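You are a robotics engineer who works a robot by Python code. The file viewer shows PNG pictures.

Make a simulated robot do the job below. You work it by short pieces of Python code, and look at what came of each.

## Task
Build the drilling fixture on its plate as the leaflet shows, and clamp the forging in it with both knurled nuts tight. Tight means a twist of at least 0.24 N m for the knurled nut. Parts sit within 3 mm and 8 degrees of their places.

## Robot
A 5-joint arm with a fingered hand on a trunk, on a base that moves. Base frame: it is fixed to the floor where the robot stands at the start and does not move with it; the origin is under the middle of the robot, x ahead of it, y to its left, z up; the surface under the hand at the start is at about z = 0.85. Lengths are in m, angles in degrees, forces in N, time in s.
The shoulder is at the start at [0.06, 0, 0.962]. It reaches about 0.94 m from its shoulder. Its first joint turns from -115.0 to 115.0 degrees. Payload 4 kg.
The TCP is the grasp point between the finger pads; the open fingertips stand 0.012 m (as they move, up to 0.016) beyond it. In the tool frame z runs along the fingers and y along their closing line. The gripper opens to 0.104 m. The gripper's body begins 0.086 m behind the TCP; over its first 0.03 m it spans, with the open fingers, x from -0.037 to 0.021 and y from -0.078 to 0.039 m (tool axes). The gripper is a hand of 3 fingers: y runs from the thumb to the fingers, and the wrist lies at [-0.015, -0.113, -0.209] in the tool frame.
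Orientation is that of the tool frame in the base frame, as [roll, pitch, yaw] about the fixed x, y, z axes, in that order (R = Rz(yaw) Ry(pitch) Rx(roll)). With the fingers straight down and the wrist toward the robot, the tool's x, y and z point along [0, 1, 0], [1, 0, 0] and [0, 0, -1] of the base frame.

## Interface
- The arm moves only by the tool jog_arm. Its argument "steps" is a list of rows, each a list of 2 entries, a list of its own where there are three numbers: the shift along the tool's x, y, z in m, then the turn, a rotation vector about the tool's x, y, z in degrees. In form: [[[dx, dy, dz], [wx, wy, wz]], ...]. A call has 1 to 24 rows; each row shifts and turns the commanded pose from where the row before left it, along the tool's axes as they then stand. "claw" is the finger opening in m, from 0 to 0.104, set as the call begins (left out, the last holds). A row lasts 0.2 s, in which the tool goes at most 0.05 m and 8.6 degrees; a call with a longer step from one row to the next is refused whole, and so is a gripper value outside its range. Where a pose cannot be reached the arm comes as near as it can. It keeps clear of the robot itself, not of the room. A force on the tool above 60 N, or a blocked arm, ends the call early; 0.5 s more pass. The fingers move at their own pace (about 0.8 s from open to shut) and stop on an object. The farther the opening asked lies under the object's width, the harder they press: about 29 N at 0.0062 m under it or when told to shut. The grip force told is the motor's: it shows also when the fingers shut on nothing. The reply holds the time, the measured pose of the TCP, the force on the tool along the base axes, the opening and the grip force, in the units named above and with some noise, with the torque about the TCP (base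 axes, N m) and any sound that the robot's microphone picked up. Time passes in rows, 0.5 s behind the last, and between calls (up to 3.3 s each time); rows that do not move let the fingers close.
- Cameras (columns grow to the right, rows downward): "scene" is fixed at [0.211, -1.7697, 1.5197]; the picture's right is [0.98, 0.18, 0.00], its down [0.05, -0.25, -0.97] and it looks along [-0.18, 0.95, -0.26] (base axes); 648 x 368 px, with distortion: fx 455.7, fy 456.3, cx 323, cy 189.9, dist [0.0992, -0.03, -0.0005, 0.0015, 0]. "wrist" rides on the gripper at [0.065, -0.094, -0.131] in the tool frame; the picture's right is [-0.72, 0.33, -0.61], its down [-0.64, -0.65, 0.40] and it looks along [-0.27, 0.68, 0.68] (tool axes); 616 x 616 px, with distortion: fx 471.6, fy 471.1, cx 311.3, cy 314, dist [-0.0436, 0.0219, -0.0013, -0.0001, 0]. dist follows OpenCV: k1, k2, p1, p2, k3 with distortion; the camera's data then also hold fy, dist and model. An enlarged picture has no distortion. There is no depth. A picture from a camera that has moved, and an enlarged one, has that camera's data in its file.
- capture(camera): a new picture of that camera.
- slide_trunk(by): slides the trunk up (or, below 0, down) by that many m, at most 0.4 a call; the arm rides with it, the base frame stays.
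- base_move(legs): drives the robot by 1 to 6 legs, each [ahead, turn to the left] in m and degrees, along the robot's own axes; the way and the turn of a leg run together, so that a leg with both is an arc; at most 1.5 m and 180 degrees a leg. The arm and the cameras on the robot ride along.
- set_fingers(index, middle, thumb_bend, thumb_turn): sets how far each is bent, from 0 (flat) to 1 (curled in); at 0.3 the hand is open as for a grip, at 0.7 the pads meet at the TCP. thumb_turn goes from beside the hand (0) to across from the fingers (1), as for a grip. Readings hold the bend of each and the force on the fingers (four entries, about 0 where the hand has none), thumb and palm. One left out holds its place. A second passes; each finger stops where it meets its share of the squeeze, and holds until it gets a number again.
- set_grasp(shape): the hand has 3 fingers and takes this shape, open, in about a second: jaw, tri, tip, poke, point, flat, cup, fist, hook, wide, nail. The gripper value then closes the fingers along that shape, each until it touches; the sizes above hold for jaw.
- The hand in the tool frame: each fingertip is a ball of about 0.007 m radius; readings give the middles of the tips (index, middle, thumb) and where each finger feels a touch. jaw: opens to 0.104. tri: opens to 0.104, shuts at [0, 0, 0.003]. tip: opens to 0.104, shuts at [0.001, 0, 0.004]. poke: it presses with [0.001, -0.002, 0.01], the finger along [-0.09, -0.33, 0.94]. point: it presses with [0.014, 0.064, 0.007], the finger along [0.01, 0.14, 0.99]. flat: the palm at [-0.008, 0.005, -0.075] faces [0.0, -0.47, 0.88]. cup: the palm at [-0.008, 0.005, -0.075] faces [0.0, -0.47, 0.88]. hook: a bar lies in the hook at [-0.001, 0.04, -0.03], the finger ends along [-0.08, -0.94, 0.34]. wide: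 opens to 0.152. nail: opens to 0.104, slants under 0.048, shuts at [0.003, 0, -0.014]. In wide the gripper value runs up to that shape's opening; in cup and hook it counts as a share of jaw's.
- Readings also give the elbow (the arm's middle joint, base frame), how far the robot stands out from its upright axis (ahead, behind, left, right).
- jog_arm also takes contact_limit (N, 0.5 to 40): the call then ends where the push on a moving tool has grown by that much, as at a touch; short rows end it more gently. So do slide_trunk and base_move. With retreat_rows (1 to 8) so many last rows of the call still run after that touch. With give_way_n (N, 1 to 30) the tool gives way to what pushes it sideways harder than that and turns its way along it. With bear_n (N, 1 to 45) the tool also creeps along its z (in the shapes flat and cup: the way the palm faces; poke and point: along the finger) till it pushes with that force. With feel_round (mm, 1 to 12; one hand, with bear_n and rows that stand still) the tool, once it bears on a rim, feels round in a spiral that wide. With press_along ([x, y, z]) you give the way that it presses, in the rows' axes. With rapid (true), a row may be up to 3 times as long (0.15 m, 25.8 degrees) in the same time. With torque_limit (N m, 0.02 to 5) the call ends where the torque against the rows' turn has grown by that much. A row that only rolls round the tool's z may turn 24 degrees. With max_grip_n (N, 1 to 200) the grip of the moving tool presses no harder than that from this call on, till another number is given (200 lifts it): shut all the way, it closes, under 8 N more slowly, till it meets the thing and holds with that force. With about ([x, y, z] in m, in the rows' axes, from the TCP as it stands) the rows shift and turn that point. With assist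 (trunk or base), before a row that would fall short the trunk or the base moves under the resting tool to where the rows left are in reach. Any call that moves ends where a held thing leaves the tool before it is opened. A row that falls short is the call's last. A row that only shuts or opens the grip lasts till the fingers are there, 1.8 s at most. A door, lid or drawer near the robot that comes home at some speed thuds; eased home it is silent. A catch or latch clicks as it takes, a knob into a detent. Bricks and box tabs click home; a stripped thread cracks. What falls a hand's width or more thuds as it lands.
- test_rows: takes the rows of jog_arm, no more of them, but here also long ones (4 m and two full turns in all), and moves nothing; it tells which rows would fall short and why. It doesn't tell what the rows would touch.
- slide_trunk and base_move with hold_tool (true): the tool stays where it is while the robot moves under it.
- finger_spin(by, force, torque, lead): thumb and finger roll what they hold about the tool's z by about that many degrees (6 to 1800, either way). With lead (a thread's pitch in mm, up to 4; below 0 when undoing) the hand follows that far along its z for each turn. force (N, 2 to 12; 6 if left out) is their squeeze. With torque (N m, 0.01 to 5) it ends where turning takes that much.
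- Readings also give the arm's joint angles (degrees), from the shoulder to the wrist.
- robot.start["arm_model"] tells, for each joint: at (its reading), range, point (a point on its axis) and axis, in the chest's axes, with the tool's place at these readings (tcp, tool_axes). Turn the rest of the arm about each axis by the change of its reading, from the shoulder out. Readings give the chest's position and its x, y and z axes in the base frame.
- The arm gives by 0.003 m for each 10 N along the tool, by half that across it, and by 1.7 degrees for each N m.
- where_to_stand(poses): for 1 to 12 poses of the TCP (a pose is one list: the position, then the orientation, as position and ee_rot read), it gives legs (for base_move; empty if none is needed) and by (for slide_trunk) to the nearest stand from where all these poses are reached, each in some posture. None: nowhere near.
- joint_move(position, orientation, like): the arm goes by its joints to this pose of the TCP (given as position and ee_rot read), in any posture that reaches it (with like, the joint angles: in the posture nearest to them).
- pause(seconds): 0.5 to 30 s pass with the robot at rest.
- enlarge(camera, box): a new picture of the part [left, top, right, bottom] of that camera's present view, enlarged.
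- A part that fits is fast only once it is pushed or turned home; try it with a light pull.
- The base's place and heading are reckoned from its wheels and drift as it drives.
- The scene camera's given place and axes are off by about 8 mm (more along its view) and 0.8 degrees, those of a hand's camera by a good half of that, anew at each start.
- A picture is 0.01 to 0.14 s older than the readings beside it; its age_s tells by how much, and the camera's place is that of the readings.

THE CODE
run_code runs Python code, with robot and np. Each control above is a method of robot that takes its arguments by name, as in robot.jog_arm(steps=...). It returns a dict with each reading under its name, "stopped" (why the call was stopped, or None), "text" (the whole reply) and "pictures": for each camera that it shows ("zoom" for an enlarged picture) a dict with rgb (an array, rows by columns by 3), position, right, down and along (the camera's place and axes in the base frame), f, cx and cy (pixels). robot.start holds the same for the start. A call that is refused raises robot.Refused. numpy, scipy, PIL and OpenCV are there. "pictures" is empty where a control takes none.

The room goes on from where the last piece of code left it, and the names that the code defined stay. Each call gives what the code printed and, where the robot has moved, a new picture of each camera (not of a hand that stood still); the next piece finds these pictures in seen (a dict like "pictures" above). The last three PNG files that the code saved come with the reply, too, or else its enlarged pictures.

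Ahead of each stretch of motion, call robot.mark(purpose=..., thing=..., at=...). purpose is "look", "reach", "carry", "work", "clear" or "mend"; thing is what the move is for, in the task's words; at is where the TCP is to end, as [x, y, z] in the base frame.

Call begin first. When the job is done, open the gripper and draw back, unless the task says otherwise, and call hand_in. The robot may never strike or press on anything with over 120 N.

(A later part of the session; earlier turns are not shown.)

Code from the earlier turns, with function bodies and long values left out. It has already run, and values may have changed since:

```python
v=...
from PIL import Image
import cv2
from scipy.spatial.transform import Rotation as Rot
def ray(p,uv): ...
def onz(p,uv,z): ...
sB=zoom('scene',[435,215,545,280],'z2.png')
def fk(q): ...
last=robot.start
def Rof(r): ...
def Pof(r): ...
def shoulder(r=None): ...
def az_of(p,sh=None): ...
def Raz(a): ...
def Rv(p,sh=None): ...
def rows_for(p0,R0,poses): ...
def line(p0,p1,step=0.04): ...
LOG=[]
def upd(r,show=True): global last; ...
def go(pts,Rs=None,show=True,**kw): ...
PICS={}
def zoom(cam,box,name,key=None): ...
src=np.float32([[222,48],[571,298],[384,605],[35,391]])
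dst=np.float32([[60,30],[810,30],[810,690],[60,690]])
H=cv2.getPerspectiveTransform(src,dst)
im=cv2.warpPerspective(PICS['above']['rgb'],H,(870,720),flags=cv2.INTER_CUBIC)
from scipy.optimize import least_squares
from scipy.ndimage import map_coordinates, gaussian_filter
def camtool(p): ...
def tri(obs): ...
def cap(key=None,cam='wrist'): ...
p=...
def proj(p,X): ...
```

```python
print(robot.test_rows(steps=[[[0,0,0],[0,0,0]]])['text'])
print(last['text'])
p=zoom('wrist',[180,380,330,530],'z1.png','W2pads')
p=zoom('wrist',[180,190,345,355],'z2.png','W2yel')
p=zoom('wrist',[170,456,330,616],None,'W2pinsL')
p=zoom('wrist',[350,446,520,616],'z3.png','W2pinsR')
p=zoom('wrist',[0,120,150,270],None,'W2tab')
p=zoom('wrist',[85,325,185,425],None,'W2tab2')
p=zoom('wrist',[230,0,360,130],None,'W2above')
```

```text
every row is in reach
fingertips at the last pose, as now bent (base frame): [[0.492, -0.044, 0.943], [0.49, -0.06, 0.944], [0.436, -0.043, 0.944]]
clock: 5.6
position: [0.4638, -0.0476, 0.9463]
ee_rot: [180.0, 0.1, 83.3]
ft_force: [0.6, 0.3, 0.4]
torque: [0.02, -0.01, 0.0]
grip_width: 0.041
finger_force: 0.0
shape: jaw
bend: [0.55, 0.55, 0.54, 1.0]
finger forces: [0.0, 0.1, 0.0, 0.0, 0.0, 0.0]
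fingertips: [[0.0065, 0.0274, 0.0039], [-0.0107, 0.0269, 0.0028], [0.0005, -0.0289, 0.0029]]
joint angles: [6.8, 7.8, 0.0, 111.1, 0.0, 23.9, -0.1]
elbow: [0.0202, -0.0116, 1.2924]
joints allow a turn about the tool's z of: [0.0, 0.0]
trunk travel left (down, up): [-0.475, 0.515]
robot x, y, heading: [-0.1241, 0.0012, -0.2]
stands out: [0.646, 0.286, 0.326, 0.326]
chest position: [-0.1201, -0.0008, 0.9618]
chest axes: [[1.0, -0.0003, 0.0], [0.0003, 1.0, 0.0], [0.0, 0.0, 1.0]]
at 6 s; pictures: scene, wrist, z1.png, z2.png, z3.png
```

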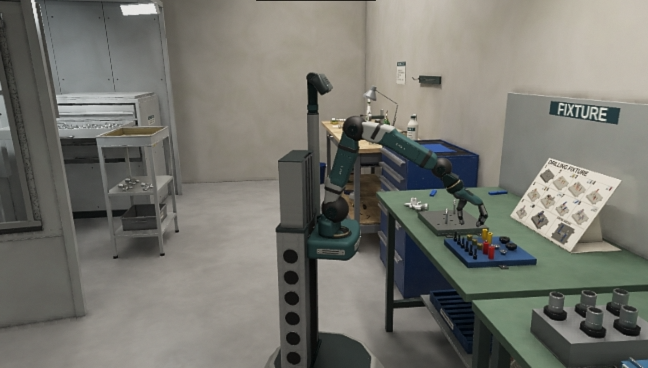

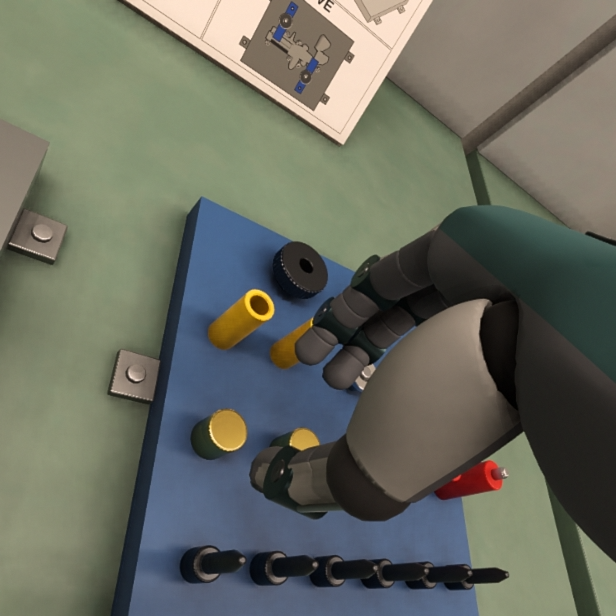

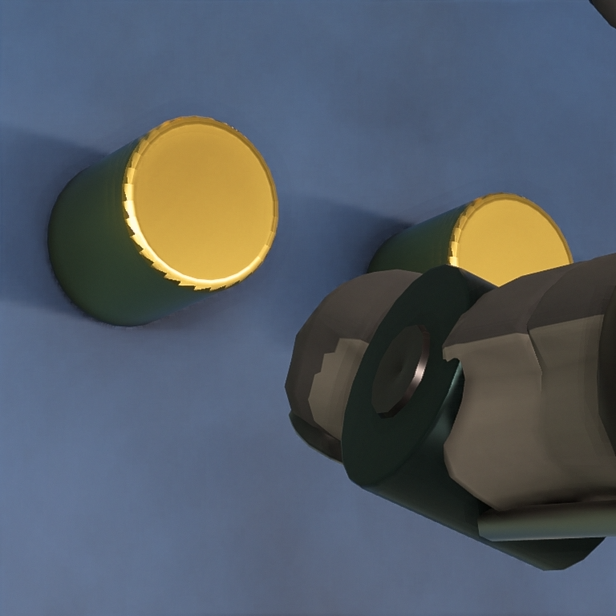

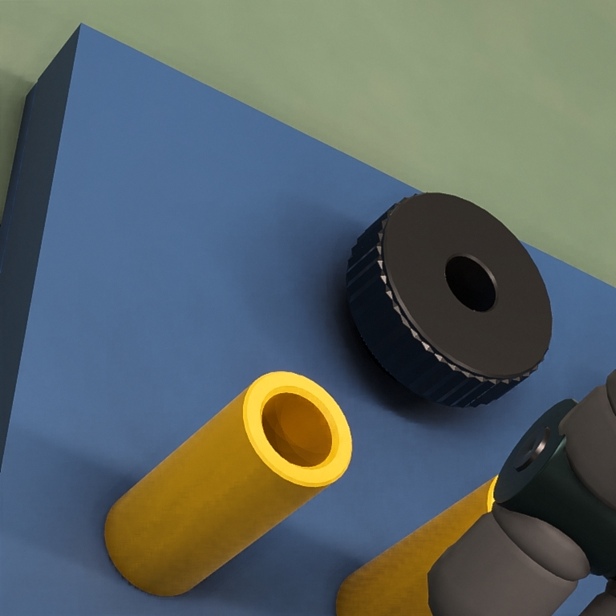

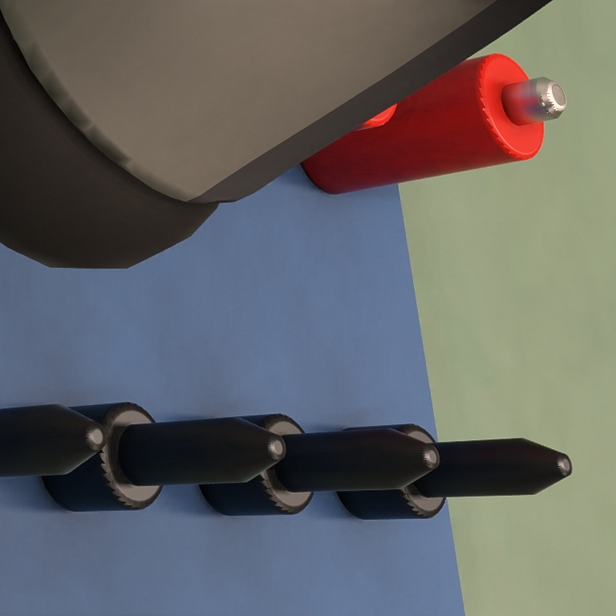

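```python
P=PICS
for n,o in [('pad1',[(P['W1pads'],(186.5,243)),(P['W2pads'],(201,202))]),
 ('yel1',[(P['W1yel'],(191.5,292)),(P['W2yel'],(297,429))]),
 ('nut1',[(P['W1yel'],(369.5,131.5)),(P['W2yel'],(471,283))]),
 ('red2',[(P['W1pinsR'],(594,181)),(P['W2pinsR'],(559,97))]),
 ('pin6',[(P['W1pinsR'],(572,540)),(P['W2pinsR'],(565,465))]),
 ('pin5',[(P['W1pinsR'],(425,529)),(P['W2pinsR'],(431,457))]),
 ('pin4',[(P['W1pinsR'],(263,518)),(P['W2pinsR'],(276,448))]),
 ('pin3',[(P['W1pinsR'],(79,505)),(P['W2pinsR'],(94,436))]),
 ('traycorner',[(P['W1'],(182,272)),(P['W2yel'],(82,23))]),
 ('platecorner',[(P['W1'],(57,238)),(P['W2'],(49,144))]),
 ('tab',[(P['W1'],(50,311)),(P['W2'],(42,232))]),
 ('leaf',[(P['W1'],(318,205)),(P['W2'],(342,144))]),
 ]:
    X,e=tri(o);print(n,X,np.round(np.array(e)*1000,2))
# FK check
for r in LOG:
    p,R=fk(r['joint angles']);print(np.array(r['chest position'])+p,r['position'])
p=zoom('wrist',[240,310,400,470],None,'W2fing')
im=p['rgb'].copy()
CT=np.array([0.065,-0.094,-0.131])
C=np.array([p['right'],p['down'],p['along']]).T
for t in last['fingertips']:
    X=np.array(p['position'])+p['R']@(np.array(t)-CT)
    uv=proj(p,X)[0];d=(X-p['position'])@p['along']
    cv2.circle(im,(int(uv[0]),int(uv[1])),int(p['f']*0.007/d),(255,0,0),1)
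    print(uv,d)
Image.fromarray(im).save('z1.png')
```

```text
pad1 [ 0.4701 -0.049   0.8852] [0.1 0.1]
yel1 [ 0.5264 -0.0321  0.9038] [0.05 0.05]
nut1 [ 0.5938 -0.0571  0.8834] [0.16 0.16]
red2 [ 0.5206 -0.2145  0.9181] [0.13 0.13]
pin6 [ 0.4675 -0.229   0.9074] [0.01 0.01]
pin5 [ 0.4571 -0.1949  0.9081] [0.03 0.03]
pin4 [ 0.4475 -0.1631  0.9071] [0.01 0.01]
pin3 [ 0.4378 -0.1308  0.9061] [0.1 0.1]
traycorner [0.6026 0.0182 0.8673] [0.3 0.3]
platecorner [0.5667 0.0955 0.8632] [0.2 0.2]
tab [0.5264 0.0702 0.852 ] [0.01 0.01]
leaf [ 0.8194 -0.065   0.8423] [0. 0.]
[ 0.4619 -0.3411  1.203 ] [0.4621, -0.3417, 1.202]
[ 0.463  -0.0305  1.0194] [0.4631, -0.0298, 1.0189]
[ 0.4637 -0.0482  0.9455] [0.4638, -0.0476, 0.9463]
[263.3826 140.1171] 0.19020853736059215
[383.4123 239.1078] 0.19372166654286382
[102.8709 644.4444] 0.1525467661817868
at 6 s; pictures: z1.png
```

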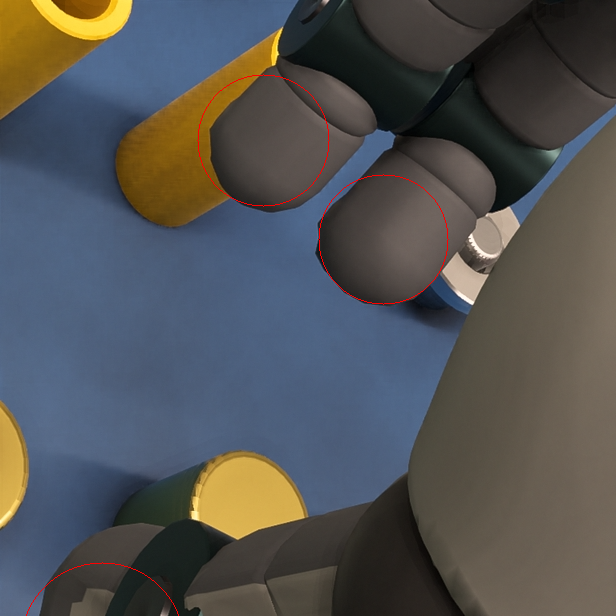

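```python
CAL=[]
def Cw(p): 
    C=np.array([p['right'],p['down'],p['along']]).T
    u,s,vt=np.linalg.svd(C);return u@vt
for k in ['W1','W2']: CAL.append((Cw(P[k]),np.array(P[k]['position']),P[k]['R'],P[k]['tcp']))
s0=robot.start['pictures']['wrist'];CAL.append((Cw(s0),np.array(s0['position']),Rof(robot.start),Pof(robot.start)))
def calib():
    Cs=Rot.from_matrix([R.T@C for C,c,R,t in CAL]).mean().as_matrix()
    ct=np.array([(C@Cs.T).T@(c-t) for C,c,R,t in CAL])
    return Cs,ct.mean(0),ct.std(0)
CTR,CTP,_=calib();print(CTR,CTP,_)
CTP=np.array([0.0646,-0.094,-0.1306])
def toolpose(p):
    R=Cw(p)@CTR.T;return np.array(p['position'])-R@CTP,R
def here():
    global TP,TR
    p=cap();TP,TR=toolpose(p);CAL.append((Cw(p),np.array(p['position']),Rof(last),Pof(last)))
    return p
def go(pts,Rs=None,show=True,**kw):
    poses=[(np.array(p,float),Rv(p) if Rs is None else Rs[i]) for i,p in enumerate(pts)]
    rows=rows_for(TP,TR,poses)
    r=upd(robot.jog_arm(steps=rows,**kw),show);here()
    if show: print('   at',TP,'err mm',np.round((TP-poses[-1][0])*1000,1),'rot err',np.round(np.degrees(Rot.from_matrix(poses[-1][1].T@TR).as_rotvec()),2))
    return r
here();print(TP)
robot.mark(purpose='reach',thing='first rest pad',at=[0.470,-0.049,0.884])
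r=go([[0.469,-0.0488,0.922],[0.4695,-0.049,0.903]],claw=0.031)
p=zoom('wrist',[220,320,380,480],'z1.png','W3pad')
p=zoom('scene',[450,205,510,255],'z2.png')
print(last['fingertips'])
```

```text
[[-0.7193 -0.641  -0.2679]
 [ 0.3258 -0.6518  0.6849]
 [-0.6136  0.4054  0.6776]] [ 0.0645 -0.0938 -0.1302] [0.0006 0.0002 0.0006]
[ 0.4638 -0.0485  0.9451]
t 6.5 stop None p [0.4689, -0.0458, 0.9033] rot [180.0, 0.1, 83.3] F [0.7, 0.5, 0.4] T [0.03, 0.0, -0.03] w 0.0311 gf 0.1 ff [0.1, 0.1, 0.0, 0.1, 0.0, 0.0]
   at [ 0.471  -0.0482  0.9046] err mm [1.5 0.8 1.6] rot err [-0.06  0.03  0.01]
[[0.006, 0.0199, 0.003], [-0.011, 0.0223, 0.0034], [0.0013, -0.0187, 0.0022]]
at 6 s; pictures: scene, wrist, z1.png, z2.png
```

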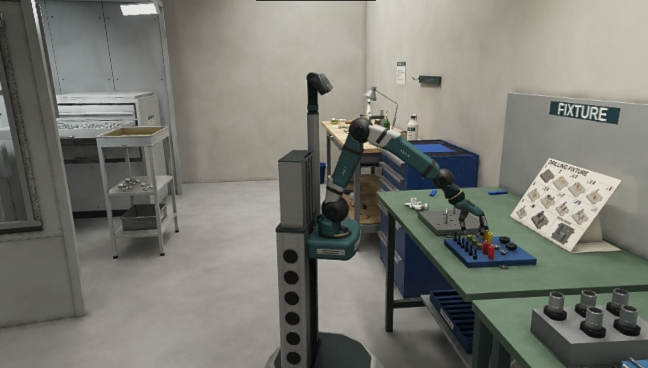

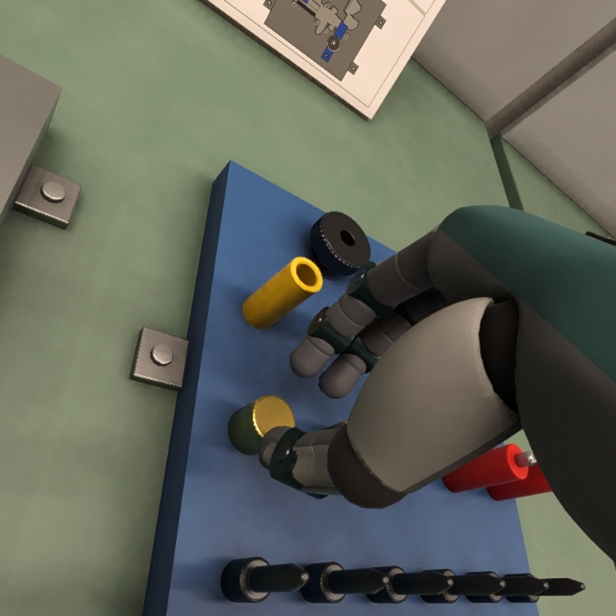

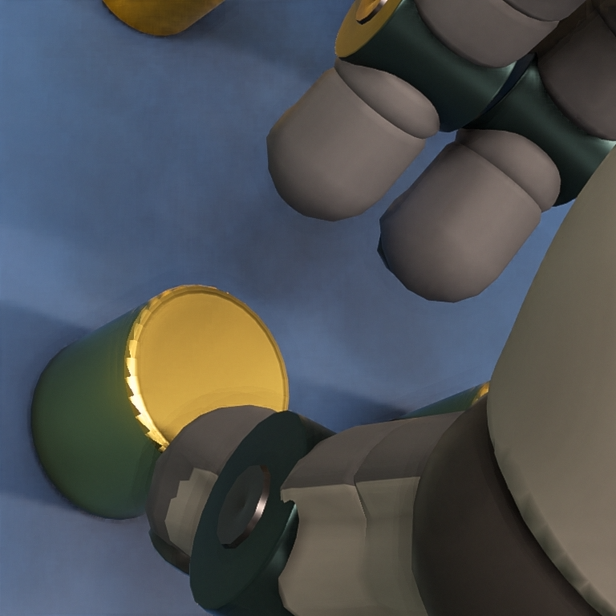

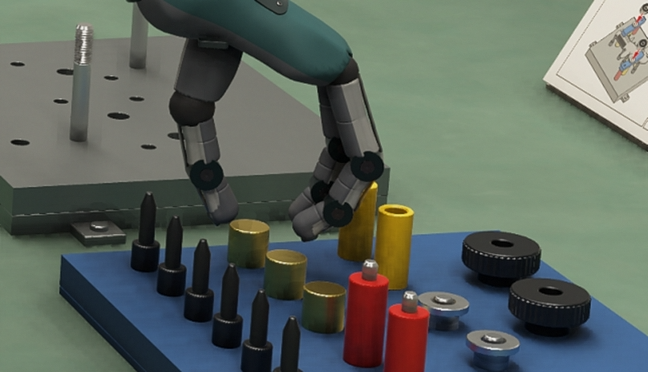

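```python
def toolcam(p,ct=None,Cr=None):
    q=dict(p);Cr=CTR if Cr is None else Cr
    q['position']=CTP if ct is None else ct;q['right'],q['down'],q['along']=Cr.T
    return q
def crop(im,box,s):
    l,t,r,b=box;return cv2.resize(im[t:b,l:r],None,fx=s,fy=s,interpolation=cv2.INTER_CUBIC)
q=toolcam(s0)
tips=np.array([[0.006,0.059,0.003],[-0.011,0.059,0.004],[0,-0.06,0.002]])
uv=proj(q,tips);print(uv,proj(q,robot.start['fingertips']))
out=[]
for box in [(300,260,400,360),(190,515,290,615)]:
    im=crop(s0['rgb'],box,6).copy()
    im=np.clip(im.astype(float)*1.5,0,255).astype(np.uint8)
    for t,u in zip(tips,uv):
        # outline of the ball
        d=t-CTP;d/=np.linalg.norm(d);e1=np.cross(d,[1,0,0]);e1/=np.linalg.norm(e1);e2=np.cross(d,e1)
        th=np.linspace(0,2*np.pi,60);o=proj(q,t+0.007*(np.outer(np.cos(th),e1)+np.outer(np.sin(th),e2)))
        o=(o-np.array(box[:2])+0.5)*6-0.5
        cv2.polylines(im,[o.astype(np.int32)],True,(255,0,0),1)
    out.append(im)
Image.fromarray(np.hstack(out)).save('z1.png')
p=zoom('scene',[460,218,500,248],'z2.png','S3')
print({a:b for a,b in p.items() if a!='rgb'})
```

```text
[[333.6728 296.1413]
 [358.4375 321.1869]
 [226.3463 573.7719]] [[332.635  298.6851]
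 [359.2432 320.3938]
 [227.4048 570.2488]]
{'position': array([ 0.211 , -1.7696,  1.5197]), 'right': array([0.9832, 0.1823, 0.    ]), 'down': array([ 0.0468, -0.2525, -0.9665]), 'along': array([-0.1762,  0.9503, -0.2568]), 'f': 5706.5, 'cx': -1615.1, 'cy': -347.0, 'age_s': 0.019, 'tcp': array([ 0.4689, -0.0458,  0.9033]), 'R': array([[ 0.1167,  0.9932, -0.0002],
       [ 0.9932, -0.1167, -0.0017],
       [-0.0017,  0.    , -1.    ]])}
at 6 s; pictures: z1.png, z2.png
```

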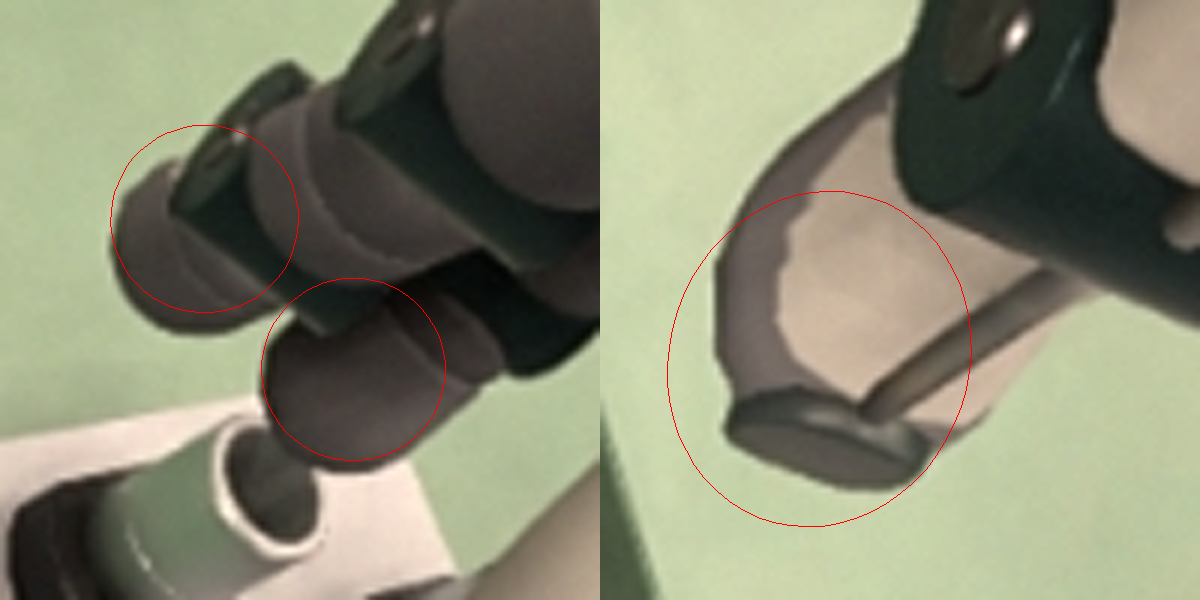

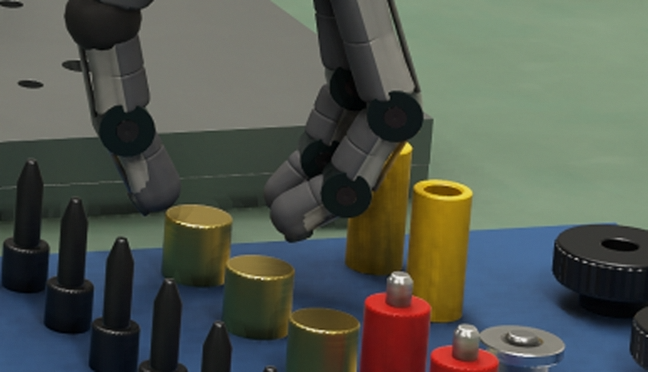

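```python
def zoomat(X,half,name=None,key=None,base=None):
    b=base if base is not None else cap()
    u,v=proj(b,X)[0];d=(np.array(X)-b['position'])@b['along']
    h=max(52,half*b['f']/d)
    l=np.clip(u-h,0,616-2*h);t=np.clip(v-h,0,616-2*h)
    return zoom('wrist',[l,t,l+2*h,t+2*h],name,key)
def fitcirc(p,X,r0,tol=0.002,n=90,it=3,fixr=False,arc=None,sgn=0):
    X=np.array(X,float);r=r0
    img=gaussian_filter(p['rgb'].astype(float),(1,1,0))
    th=np.linspace(0,2*np.pi,n,endpoint=False) if arc is None else np.radians(np.linspace(arc[0],arc[1],n))
    U=np.stack([np.cos(th),np.sin(th),0*th],1)
    for k in range(it):
        t=tol/(1+k*0.8)
        rs=r+np.linspace(-t,t,61)
        pts=X+U[:,None,:]*rs[None,:,None]
        uv=proj(p,pts.reshape(-1,3))
        pr=np.stack([map_coordinates(img[...,c],[uv[:,1],uv[:,0]],order=1,mode='nearest') for c in range(3)],-1).reshape(n,61,3)
        g=np.gradient(pr,axis=1)
        g=np.linalg.norm(g,axis=2) if sgn==0 else sgn*g.sum(2)
        j=g[:,1:-1].argmax(1)+1
        E=X+U*rs[j][:,None]
        f=lambda v:(np.hypot(E[:,0]-v[0],E[:,1]-v[1])-(r0 if fixr else v[2]))*1000
        s=least_squares(f,[X[0],X[1],r],loss='cauchy',f_scale=0.1,x_scale=1e-3)
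        X[:2]=s.x[:2];r=r0 if fixr else s.x[2]
    return X,r,float(np.mean(np.abs(f(s.x))<0.15))
b3=cap('W3')
F0={'pad1':([0.4701,-0.049,0.8852],0.009),'yel1':([0.5264,-0.0321,0.9038],0.0085),'nut1':([0.5938,-0.0571,0.8834],0.005),'tab':([0.5264,0.0702,0.852],0.004),'tab2':(onz(P['W2'],(136,373),0.852),0.004)}
P['W3yel']=zoom('wrist',[220,150,385,315],'z1.png')
P['W3pinsR']=zoom('wrist',[430,436,610,616],'z2.png')
P['W3tab']=zoom('wrist',[0,75,150,225],None)
P['W3tab2']=zoom('wrist',[115,305,215,405],None)
P['W3pinsL']=zoom('wrist',[215,436,395,616],None)
P['W3above']=zoom('wrist',[260,0,390,130],None)
V={'pad1':['W1pads','W2pads','W3pad'],'yel1':['W1yel','W2yel','W3yel'],'nut1':['W1yel','W2yel','W3yel'],'tab':['W1tab','W2tab','W3tab'],'tab2':['W1tab2','W2tab2','W3tab2']}
OBS=[]
for n,(X,r0) in F0.items():
    o=[]
    for k in V[n]:
        c,r,q=fitcirc(P[k],X,r0,tol=0.003);o.append((P[k],proj(P[k],c)[0]));print(n,k,c,round(r*1000,2),q)
    print('  12',tri(o[:2]),'\n  23',tri(o[1:]),'\n  all',tri(o))
```

```text
pad1 W1pads [ 0.4699 -0.049   0.8852] 9.39 0.5777777777777777
pad1 W2pads [ 0.4699 -0.049   0.8852] 9.45 0.5222222222222223
pad1 W3pad [ 0.4713 -0.0483  0.8852] 9.46 0.28888888888888886
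  12 (array([ 0.4697, -0.0488,  0.8858]), [3.18166270174067e-05, 3.181662701749163e-05]) 
  23 (array([ 0.4697, -0.0478,  0.887 ]), [0.0007268237678324457, 0.0007268237678324312]) 
  all (array([ 0.4693, -0.0478,  0.8875]), [0.00047887232819101265, 0.00050310510003663, 0.000958912271278258])
yel1 W1yel [ 0.5265 -0.0321  0.9038] 8.53 0.9777777777777777
yel1 W2yel [ 0.5267 -0.0323  0.9038] 8.53 0.9777777777777777
yel1 W3yel [ 0.5285 -0.0322  0.9038] 8.62 0.9222222222222223
  12 (array([ 0.5262, -0.032 ,  0.9044]), [7.153898345118265e-05, 7.153898345124773e-05]) 
  23 (array([ 0.5217, -0.0298,  0.9098]), [0.00044079585857362746, 0.0004407958585734872]) 
  all (array([ 0.5243, -0.0309,  0.9072]), [0.00016874713133529492, 0.0005068489841052588, 0.000500016250965765])
nut1 W1yel [ 0.5936 -0.0571  0.8834] 5.36 0.8
nut1 W2yel [ 0.5936 -0.0572  0.8834] 5.34 0.9222222222222223
nut1 W3yel [ 0.5958 -0.0573  0.8834] 5.35 0.8888888888888888
  12 (array([ 0.5937, -0.0572,  0.8833]), [6.724995784150256e-05, 6.724995784148392e-05]) 
  23 (array([ 0.5862, -0.0539,  0.8902]), [0.0003841134612795258, 0.0003841134612796254]) 
  all (array([ 0.5909, -0.0558,  0.8865]), [0.00018322758941718316, 0.0005532924405742815, 0.0004607604541382494])
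tab W1tab [0.5269 0.0705 0.852 ] 4.3 0.9444444444444444
tab W2tab [0.5268 0.07   0.852 ] 4.31 0.7444444444444445
tab W3tab [0.5284 0.0709 0.852 ] 4.46 0.7333333333333333
  12 (array([0.528 , 0.0706, 0.85  ]), [0.00014731026509286584, 0.00014731026509273202]) 
  23 (array([0.5172, 0.0674, 0.8663]), [8.84721281982959e-05, 8.847212819830863e-05]) 
  all (array([0.5249, 0.0698, 0.8558]), [0.0003335265535187146, 0.0006605419996774388, 0.00043263707664946996])
tab2 W1tab2 [ 0.4882 -0.0051  0.852 ] 4.48 0.6555555555555556
tab2 W2tab2 [ 0.4878 -0.0055  0.852 ] 4.48 0.6
tab2 W3tab2 [ 0.4891 -0.0046  0.852 ] 4.38 0.5333333333333333
  12 (array([ 0.4895, -0.0058,  0.8486]), [0.00016754876749113166, 0.00016754876749119443]) 
  23 (array([ 0.4832, -0.0035,  0.862 ]), [0.0006134405942845656, 0.0006134405942845814]) 
  all (array([ 0.4867, -0.0045,  0.8554]), [0.00012329091076808437, 0.0006911840211370931, 0.0006266302236352604])
at 6 s; pictures: z1.png, z2.png
```

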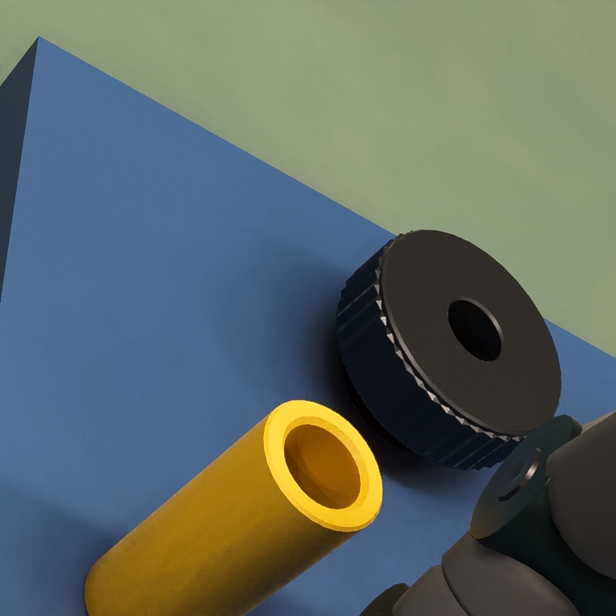

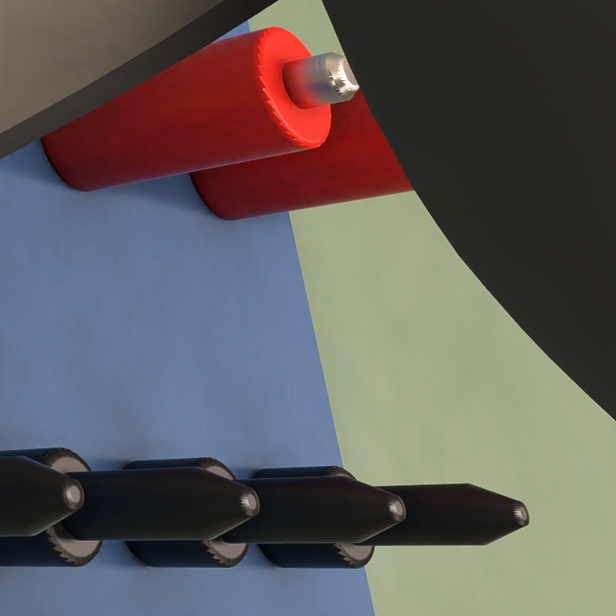

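```python
import re,json
def tips_at(rows):
    t=robot.test_rows(steps=rows)['text']
    m=re.search(r'base frame\): (\[\[.*\]\])',t);return np.array(json.loads(m.group(1))),t
for i in range(2): print(tips_at([[[0,0,0],[0,0,0]]])[1])
print(last['fingertips'],last['joint angles'])
p,R=fk(last['joint angles']);print(np.array(last['chest position'])+p,last['chest position'],last['position'],TP)
t0,_=tips_at([[[0,0,0],[0,0,0]]])
print(t0-np.array(last['fingertips'])@TR.T)
for d in [[0,0,-1.0],[0,1.0,0],[1.0,0,0]]:
    t1,txt=tips_at([[d,[0,0,0]]]);print(d,(t1-t0).mean(0))
print(TR, Rv(TP))
```

```text
every row is in reach
fingertips at the last pose, as now bent (base frame): [[0.49, -0.043, 0.902], [0.49, -0.06, 0.902], [0.451, -0.044, 0.903]]
every row is in reach
fingertips at the last pose, as now bent (base frame): [[0.49, -0.043, 0.902], [0.49, -0.06, 0.902], [0.451, -0.044, 0.903]]
[[0.006, 0.0199, 0.003], [-0.011, 0.0223, 0.0034], [0.0013, -0.0187, 0.0022]] [6.7, 11.9, 0.0, 113.2, 0.0, 17.8, 0.0]
[ 0.4699 -0.0478  0.9038] [-0.1201, -0.0007, 0.9618] [0.4689, -0.0458, 0.9033] [ 0.471  -0.0482  0.9046]
[[ 0.4695 -0.0466  0.905 ]
 [ 0.4692 -0.0464  0.9054]
 [ 0.4694 -0.0475  0.9052]]
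[0, 0, -1.0] [ 0.0007 -0.003   1.    ]
[0, 1.0, 0] [ 0.9937 -0.1157 -0.001 ]
[1.0, 0, 0] [0.116  0.9933 0.003 ]
[[ 0.1181  0.993   0.001 ]
 [ 0.993  -0.1181  0.0003]
 [ 0.0005  0.001  -1.    ]] [[ 0.1163  0.9932  0.    ]
 [ 0.9932 -0.1163  0.    ]
 [ 0.      0.     -1.    ]]
at 6 s; pictures: scene, wrist
```

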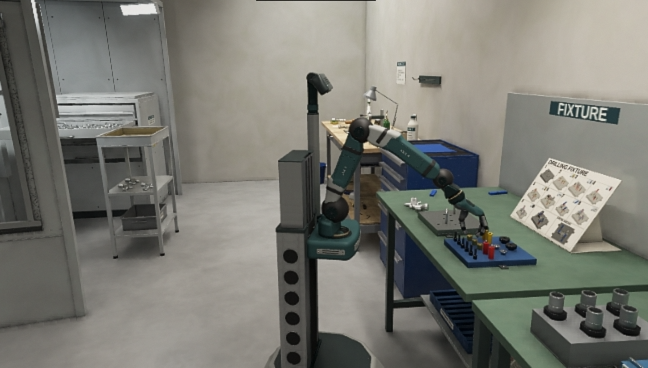

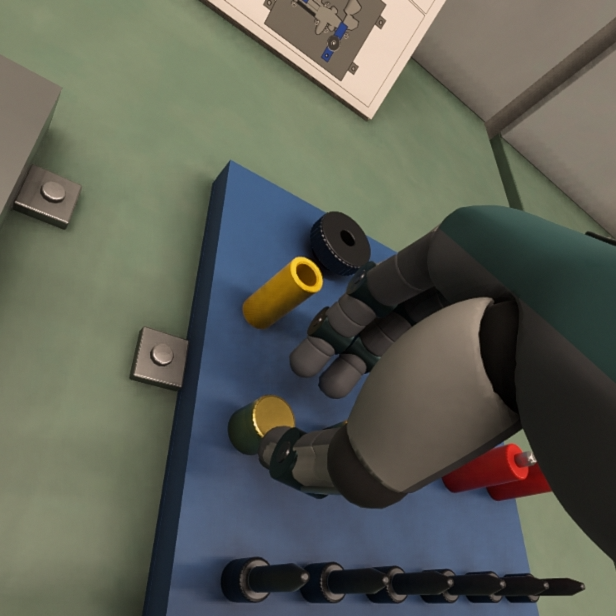

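```python
import time
def cmdpose():
    T=[tips_at([[[0,0,0],w]])[0] for w in ([0,0,0],[0,0,180],[180,0,0],[0,180,0])]
    p=np.mean(T,axis=(0,1))
    cols=[(tips_at([[d,[0,0,0]]])[0]-T[0]).mean(0)/2 for d in ([2,0,0],[0,2,0])]
    M=np.array([cols[0],cols[1],np.cross(cols[0],cols[1])]).T
    u,s,vt=np.linalg.svd(M);R=u@vt
    tips=(T[0]-p)@R
    return p,R,tips
t=time.time();CP,CR,tp=cmdpose();print(time.time()-t,CP,CR,tp)
def tpix(p,uv):
    # normalised image coords
    o,d=ray(p,uv);c=Cw(p).T@d;return c[:2]/c[2]
TO=[ (tpix(s0,(333.5,299.8)),[0.006,0.059,0.003],1.0),(tpix(s0,(358.6,323.0)),[-0.011,0.059,0.004],1.0),(tpix(s0,(233.5,567)),[0,-0.06,0.002],1.5),
 (tpix(P['W2fing'],(275,146)),[0.0065,0.0274,0.0035],1.0),(tpix(P['W2fing'],(383,239)),[-0.0107,0.0272,0.0035],1.0),
 (tpix(P['W3pad'],(333,153)),[0.006,0.0205,0.0035],1.0),(tpix(P['W3pad'],(445,235)),[-0.011,0.022,0.0035],1.0),(tpix(P['W3pad'],(234,490)),[0.0005,-0.019,0.0025],1.5)]
padc=Cw(P['W3pad']).T@(np.array([0.4713,-0.0483,0.8852])-P['W3pad']['position'])*0.994
def res(v):
    ct=CTP+v[:3]/1000;Cr=CTR@Rot.from_rotvec(np.radians(v[3:6])).as_matrix()
    out=[]
    for xy,X,s in TO:
        c=Cr.T@(np.array(X)-ct);out+=list((c[:2]/c[2]-xy)*c[2]*1000/s)
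    Xp=(ct+Cr@padc*(1+v[6]))*1000
    out+=[(Xp[1]+6.8)/1.0,((Xp[2]-11.3)*0.94-(Xp[0]-3.2)*0.34)/1.0,v[6]/0.008]
    d=CTR.T@v[:3];out+=[d[0]/4.5,d[1]/4.5,d[2]/9]+list(v[3:6]/0.45)
    return np.array(out)
s=least_squares(res,np.zeros(7));v=s.x;print(v,np.round(res(v),1))
ct=CTP+v[:3]/1000;Cr=CTR@Rot.from_rotvec(np.radians(v[3:6])).as_matrix();print('pad in tool',ct+Cr@padc*(1+v[6]))
```

```text
Traceback (most recent call last):
  File "code17", line 11, in <module>
    t=time.time();CP,CR,tp=cmdpose();print(time.time()-t,CP,CR,tp)
                           ~~~~~~~^^
  File "code17", line 6, in cmdpose
    cols=[(tips_at([[d,[0,0,0]]])[0]-T[0]).mean(0)/2 for d in ([2,0,0],[0,2,0])]
           ~~~~~~~^^^^^^^^^^^^^^^
  File "code16", line 4, in tips_at
    t=robot.test_rows(steps=rows)['text']
      ~~~~~~~~~~~~~~~^^^^^^^^^^^^
Refused: 2 is not a number from -1.5 to 1.5
at 6 s; pictures: scene, wrist
```

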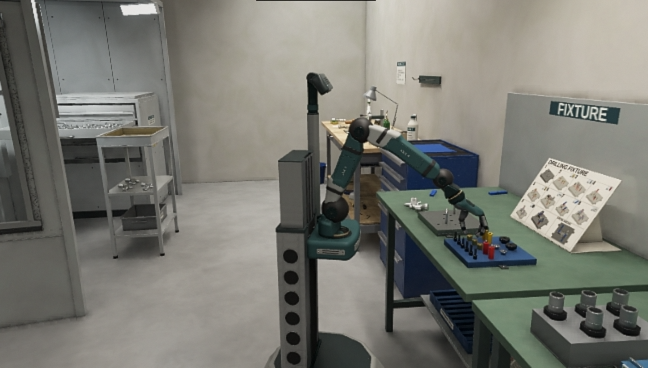

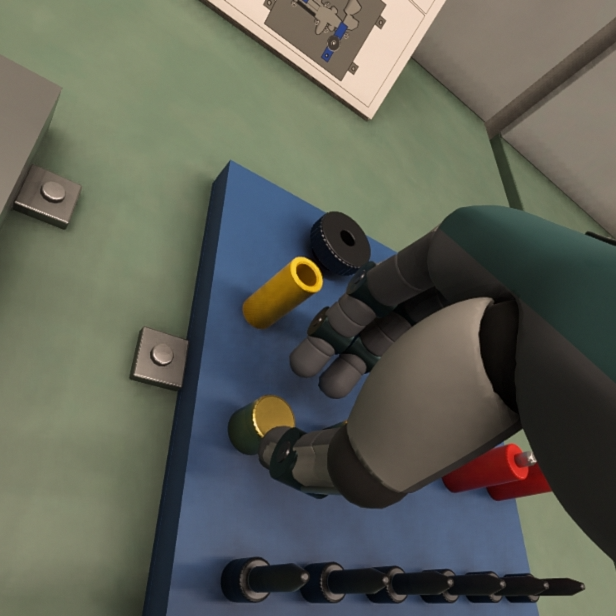

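```python
def cmdpose():
    T=[tips_at([[[0,0,0],w]])[0] for w in ([0,0,0],[0,0,179.9],[179.9,0,0],[0,179.9,0])]
    p=np.mean(T,axis=(0,1))
    cols=[(tips_at([[d,[0,0,0]]])[0]-T[0]).mean(0)/1.5 for d in ([1.5,0,0],[0,1.5,0])]
    M=np.array([cols[0],cols[1],np.cross(cols[0],cols[1])]).T
    u,s,vt=np.linalg.svd(M);R=u@vt
    tips=(T[0]-p)@R
    return p,R,tips
t=time.time();CP,CR,tp=cmdpose();print(time.time()-t,CP,CR,tp)
def tpix(p,uv):
    o,d=ray(p,uv);c=Cw(p).T@d;return c[:2]/c[2]
TO=[ (tpix(s0,(333.5,299.8)),[0.006,0.059,0.003],1.0),(tpix(s0,(358.6,323.0)),[-0.011,0.059,0.004],1.0),(tpix(s0,(233.5,567)),[0,-0.06,0.002],1.5),
 (tpix(P['W2fing'],(275,146)),[0.0065,0.0274,0.0035],1.0),(tpix(P['W2fing'],(383,239)),[-0.0107,0.0272,0.0035],1.0),
 (tpix(P['W3pad'],(333,153)),[0.006,0.0205,0.0035],1.0),(tpix(P['W3pad'],(445,235)),[-0.011,0.022,0.0035],1.0),(tpix(P['W3pad'],(234,490)),[0.0005,-0.019,0.0025],1.5)]
padc=Cw(P['W3pad']).T@(np.array([0.4713,-0.0483,0.8852])-P['W3pad']['position'])*0.994
def res(v):
    ct=CTP+v[:3]/1000;Cr=CTR@Rot.from_rotvec(np.radians(v[3:6])).as_matrix()
    out=[]
    for xy,X,s in TO:
        c=Cr.T@(np.array(X)-ct);out+=list((c[:2]/c[2]-xy)*c[2]*1000/s)
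    Xp=(ct+Cr@padc*(1+v[6]))*1000
    out+=[(Xp[1]+6.8)/1.0,((Xp[2]-11.3)*0.94-(Xp[0]-3.2)*0.34)/1.0,v[6]/0.008]
    d=CTR.T@v[:3];out+=[d[0]/4.5,d[1]/4.5,d[2]/9]+list(v[3:6]/0.45)
    return np.array(out)
s=least_squares(res,np.zeros(7));v=s.x;print(v,np.round(res(v),1))
ct=CTP+v[:3]/1000;Cr=CTR@Rot.from_rotvec(np.radians(v[3:6])).as_matrix();print('pad in tool',ct+Cr@padc*(1+v[6]))
```

```text
3.7206785678863525 [ 0.4698 -0.0468  0.905 ] [[ 0.1156  0.9933 -0.0004]
 [ 0.9933 -0.1156  0.0027]
 [ 0.0027 -0.0007 -1.    ]] [[ 0.006   0.0196  0.003 ]
 [-0.0108  0.0216  0.003 ]
 [ 0.0006 -0.019   0.002 ]]
[ 3.8814 -5.0933 -6.2853 -0.061  -0.0379  0.0542 -0.0041] [ 0.4  0.1 -0.2  0.4  0.1 -0.9 -0.3 -0.4 -0.1 -0.1 -0.1 -0.2  0.2  0.1  0.4 -0.1  0.8 -0.1 -0.5 -0.1 -0.4 -1.  -0.1 -0.1  0.1]
pad in tool [ 0.0045 -0.006   0.0117]
at 6 s; pictures: scene, wrist
```

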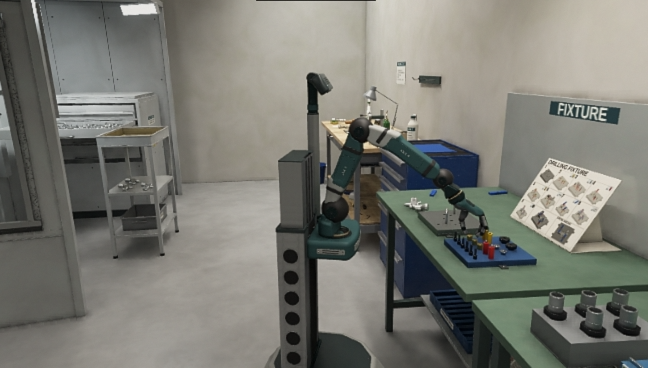

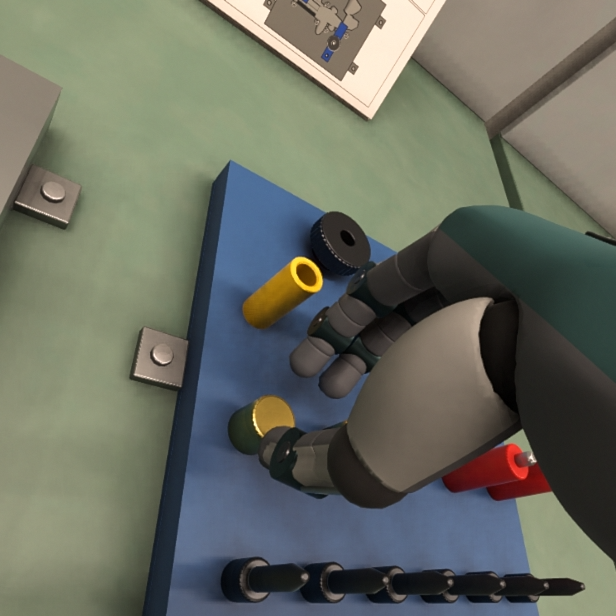

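```python
CT2=ct.copy();CR2=Cr.copy()
def fix(p,tp=None,tr=None):
    # picture with the calibrated camera on the fused tool pose
    q=dict(p);tp=TP if tp is None else tp;tr=TR if tr is None else tr
    q['position']=tp+tr@CT2;q['right'],q['down'],q['along']=(tr@CR2).T;q['tp']=tp.copy();q['tr']=tr.copy()
    return q
def here():
    global TP,TR,B
    p=cap();a,Ra=toolpose(p)
    f,Rf=fk(last['joint angles']);A=np.array(last['chest axes']).T;f=np.array(last['chest position'])+A@f;Rf=A@Rf
    TP=(a+Pof(last)+2*f)/4;TR=Rot.from_matrix([Ra,Rof(last),Rf,Rf]).mean().as_matrix()
    B=fix(p);LOG[-1]['est']=(a,f,TP.copy(),TR.copy())
    return B
def go(pts,Rs=None,show=True,**kw):
    global CP,CR
    poses=[(np.array(p,float),Rv(p) if Rs is None else Rs[i]) for i,p in enumerate(pts)]
    rows=rows_for(CP,CR,poses)
    r=upd(robot.jog_arm(steps=rows,**kw),show);here()
    if r['stopped'] or any(k in kw for k in ('bear_n','give_way_n','assist')): CP,CR,_=cmdpose()
    else: CP,CR=poses[-1]
    LOG[-1]['cmd']=(CP.copy(),CR.copy())
    if show: print('   at',TP,'cmd',CP,'err mm',np.round((TP-CP)*1000,1),'rot err',np.round(np.degrees(Rot.from_matrix(CR.T@TR).as_rotvec()),2))
    return r
here();print(TP)
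pad1=TP+TR@np.array([0.0045,-0.0063,0.0117]);print(pad1)
g=pad1+TR@np.array([0.0008,0,0])+np.array([0,0,-0.0045-0.001])
print(g)
r=go([[g[0],g[1],0.903],[g[0],g[1],0.895],g])
r=go([CP]*1,claw=0.0,max_grip_n=18)
print(r['text'])
p=zoom('wrist',[220,320,380,480],'z1.png','W4pad')
p=zoom('scene',[460,218,500,248],'z2.png','S4')
```

```text
[ 0.4699 -0.0475  0.9039]
[ 0.4642 -0.0423  0.8922]
[ 0.4643 -0.0415  0.8867]
t 7.6 stop None p [0.4643, -0.0403, 0.886] rot [179.9, 0.0, 83.8] F [-0.1, 0.3, 0.2] T [-0.02, -0.02, 0.02] w 0.0302 gf 0.0 ff [0.1, 0.0, 0.1, 0.1, 0.0, 0.0]
   at [ 0.4647 -0.0414  0.8861] cmd [ 0.4643 -0.0415  0.8867] err mm [ 0.4  0.2 -0.6] rot err [-0.08  0.04  0.17]
t 8.9 stop None p [0.4644, -0.0403, 0.8859] rot [179.9, 0.0, 83.8] F [-0.5, -0.1, -0.8] T [0.02, 0.01, 0.01] w 0.0138 gf 12.6 ff [6.5, 4.2, 0.0, 0.1, 10.1, 0.1]
   at [ 0.4648 -0.0413  0.886 ] cmd [ 0.4643 -0.0415  0.8867] err mm [ 0.5  0.2 -0.7] rot err [-0.08  0.04  0.18]
clock: 8.9
position: [0.4644, -0.0403, 0.8859]
ee_rot: [179.9, 0.0, 83.8]
ft_force: [-0.5, -0.1, -0.8]
torque: [0.02, 0.01, 0.01]
grip_width: 0.0138
finger_force: 12.6
shape: jaw
bend: [0.66, 0.66, 0.64, 1.0]
finger forces: [6.5, 4.2, 0.0, 0.1, 10.1, 0.1]
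fingertips: [[0.0062, 0.0132, 0.0037], [-0.0111, 0.0126, 0.0043], [-0.0001, -0.0155, 0.0026]]
touch: [[0.003, 0.0093, 0.0037], [-0.0088, 0.0077, 0.0044], [-0.0004, -0.0086, 0.0029]]
joint angles: [6.1, 12.6, 0.0, 115.6, 0.0, 14.7, 0.1]
elbow: [0.0487, -0.0084, 1.2843]
joints allow a turn about the tool's z of: [0.0, 0.0]
trunk travel left (down, up): [-0.475, 0.515]
robot x, y, heading: [-0.1241, 0.0012, -0.2]
stands out: [0.637, 0.286, 0.326, 0.326]
chest position: [-0.12, -0.0007, 0.9618]
chest axes: [[1.0, -0.0003, -0.0001], [0.0003, 1.0, -0.0001], [0.0001, 0.0001, 1.0]]
at 9 s; pictures: scene, wrist, z1.png, z2.png
```

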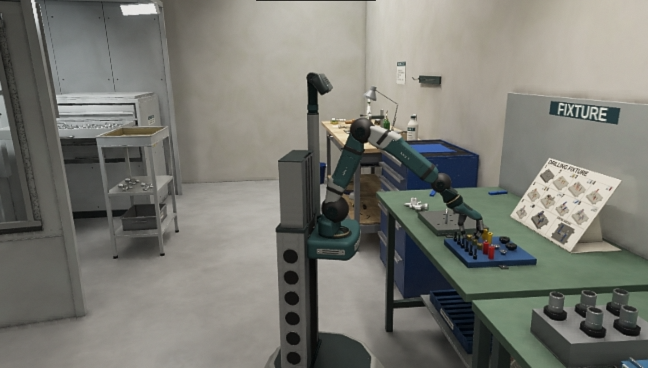

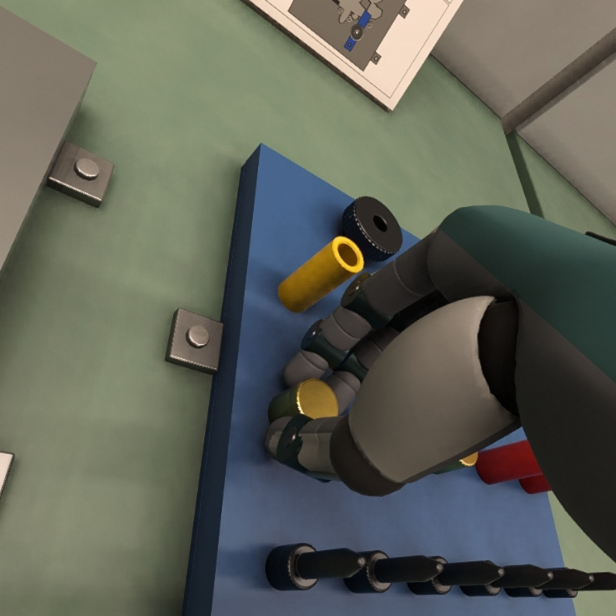

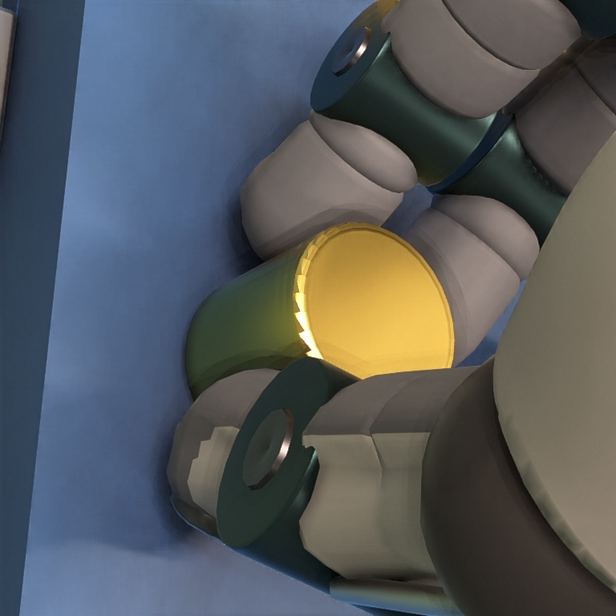

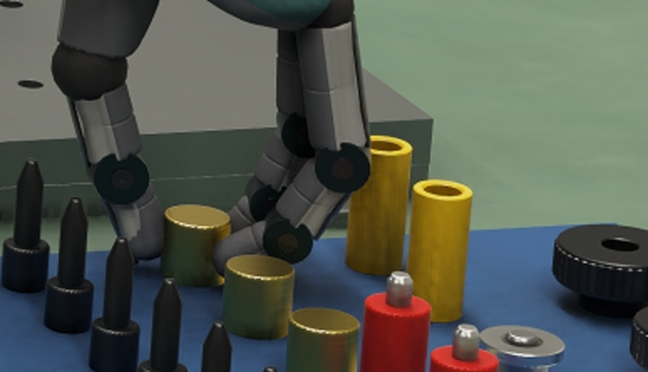

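```python
for k in ['W4pad']: P[k]=fix(P[k])
P['W4']=B
P['W4yel']=fix(zoom('wrist',[245,135,410,300],None))
P['W4tab']=fix(zoom('wrist',[30,55,180,205],None))
P['W4tab2']=fix(zoom('wrist',[150,290,250,390],None))
P['W4pins']=fix(zoom('wrist',[260,436,440,616],None))
c,r_,q=fitcirc(P['W4pad'],pad1,0.0094,tol=0.0025,arc=(-120,100));print(c,r_,q,TR.T@(c-TP))
def smooth(way,step=0.04,first=None,rad=0.03):
    # polyline with rounded corners, sampled at <=step
    way=[np.array(w,float) for w in way];pts=[way[0]]
    for i in range(1,len(way)-1):
        a,b,c=way[i-1:i+2];r=min(rad,np.linalg.norm(b-a)/2,np.linalg.norm(c-b)/2)
        p=b+(a-b)/np.linalg.norm(a-b)*r;q=b+(c-b)/np.linalg.norm(c-b)*r
        pts+=[(1-t)**2*p+2*t*(1-t)*b+t*t*q for t in np.linspace(0,1,9)]
    pts.append(way[-1]);pts=np.array(pts)
    s=np.r_[0,np.cumsum(np.linalg.norm(np.diff(pts,axis=0),axis=1))]
    n=max(1,int(np.ceil(s[-1]/step)))
    return [np.array([np.interp(t,s,pts[:,k]) for k in range(3)]) for t in np.linspace(0,s[-1],n+1)[1:]]
robot.mark(purpose='carry',thing='first rest pad',at=[0.417,0.182,0.89])
up=[CP+[0,0,d] for d in (0.008,0.016,0.026)]
r=go(up+smooth([up[-1],[CP[0],CP[1],0.99],[0.417,0.182,0.99]],0.035,rad=0.04))
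P['W5']=B
print(r.get('touch'),r['fingertips'])
p=zoom('scene',[415,170,490,235],'z2.png','S5')
```

```text
[ 0.4642 -0.0427  0.8922] 0.010056837761823766 0.5888888888888889 [-0.0015 -0.0005 -0.0062]
t 11.9 stop None p [0.4163, 0.1814, 0.9909] rot [179.9, 0.1, 109.2] F [0.0, -0.1, 0.1] T [-0.01, -0.02, 0.01] w 0.0119 gf 17.7 ff [9.8, 6.4, 0.0, 0.1, 15.7, 0.1]
   at [0.4164 0.1806 0.9898] cmd [0.417 0.182 0.99 ] err mm [-0.6 -1.4 -0.2] rot err [-0.1  -0.08  0.16]
[[0.0042, 0.0083, 0.0036], [-0.0089, 0.0076, 0.0037], [-0.0012, -0.0083, 0.0037]] [[0.0061, 0.0118, 0.0038], [-0.0123, 0.0121, 0.0045], [-0.0001, -0.0142, 0.0025]]
at 12 s; pictures: scene, wrist, z2.png
```

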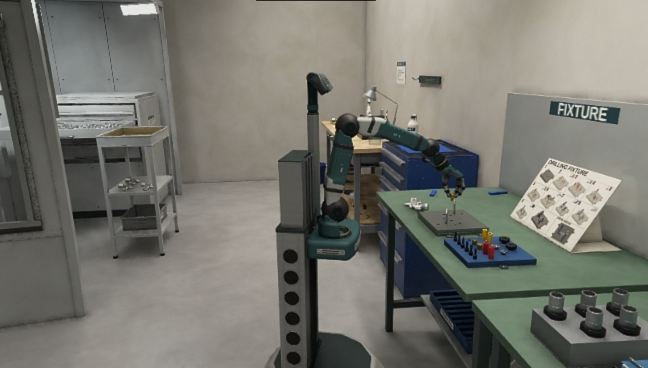

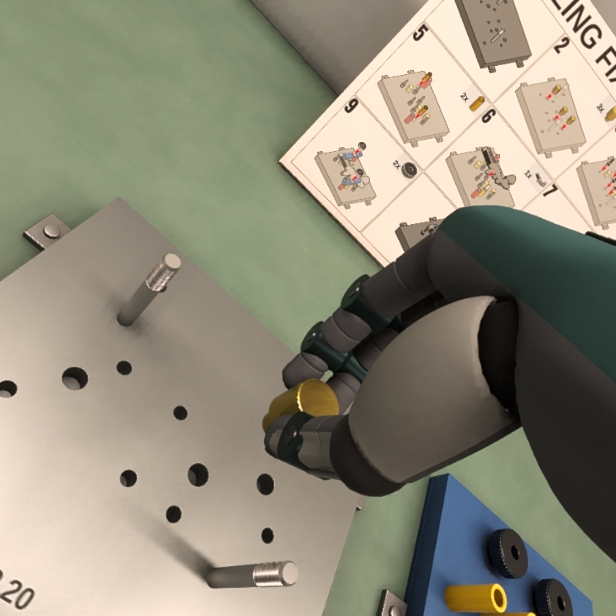

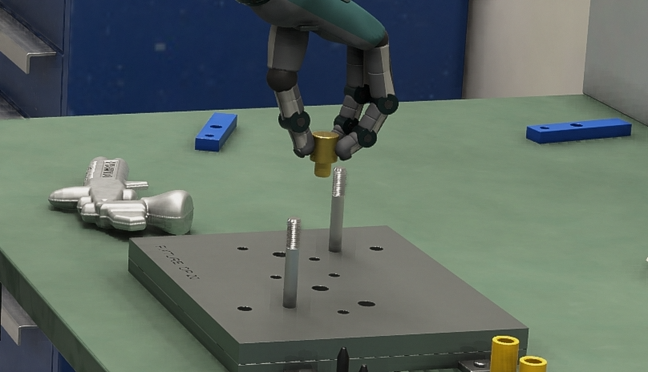

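```python
def Z(box,name=None,key=None):
    p=fix(zoom('wrist',box,name))
    if key:P[key]=p
    return p
Z([100,390,290,580],'z1.png','W5a')
Z([0,245,190,435],None,'W5b')
Z([180,470,320,610],None,'W5c')
Z([10,170,190,350],None,'W5d')
Z([365,466,515,616],None,'W5e')
Z([445,446,615,616],None,'W5f')
Z([220,320,380,480],'z2.png','W5pad')
p=zoom('scene',[440,182,472,214],'z3.png','S5z')
```

```text
at 12 s; pictures: z1.png, z2.png, z3.png
```

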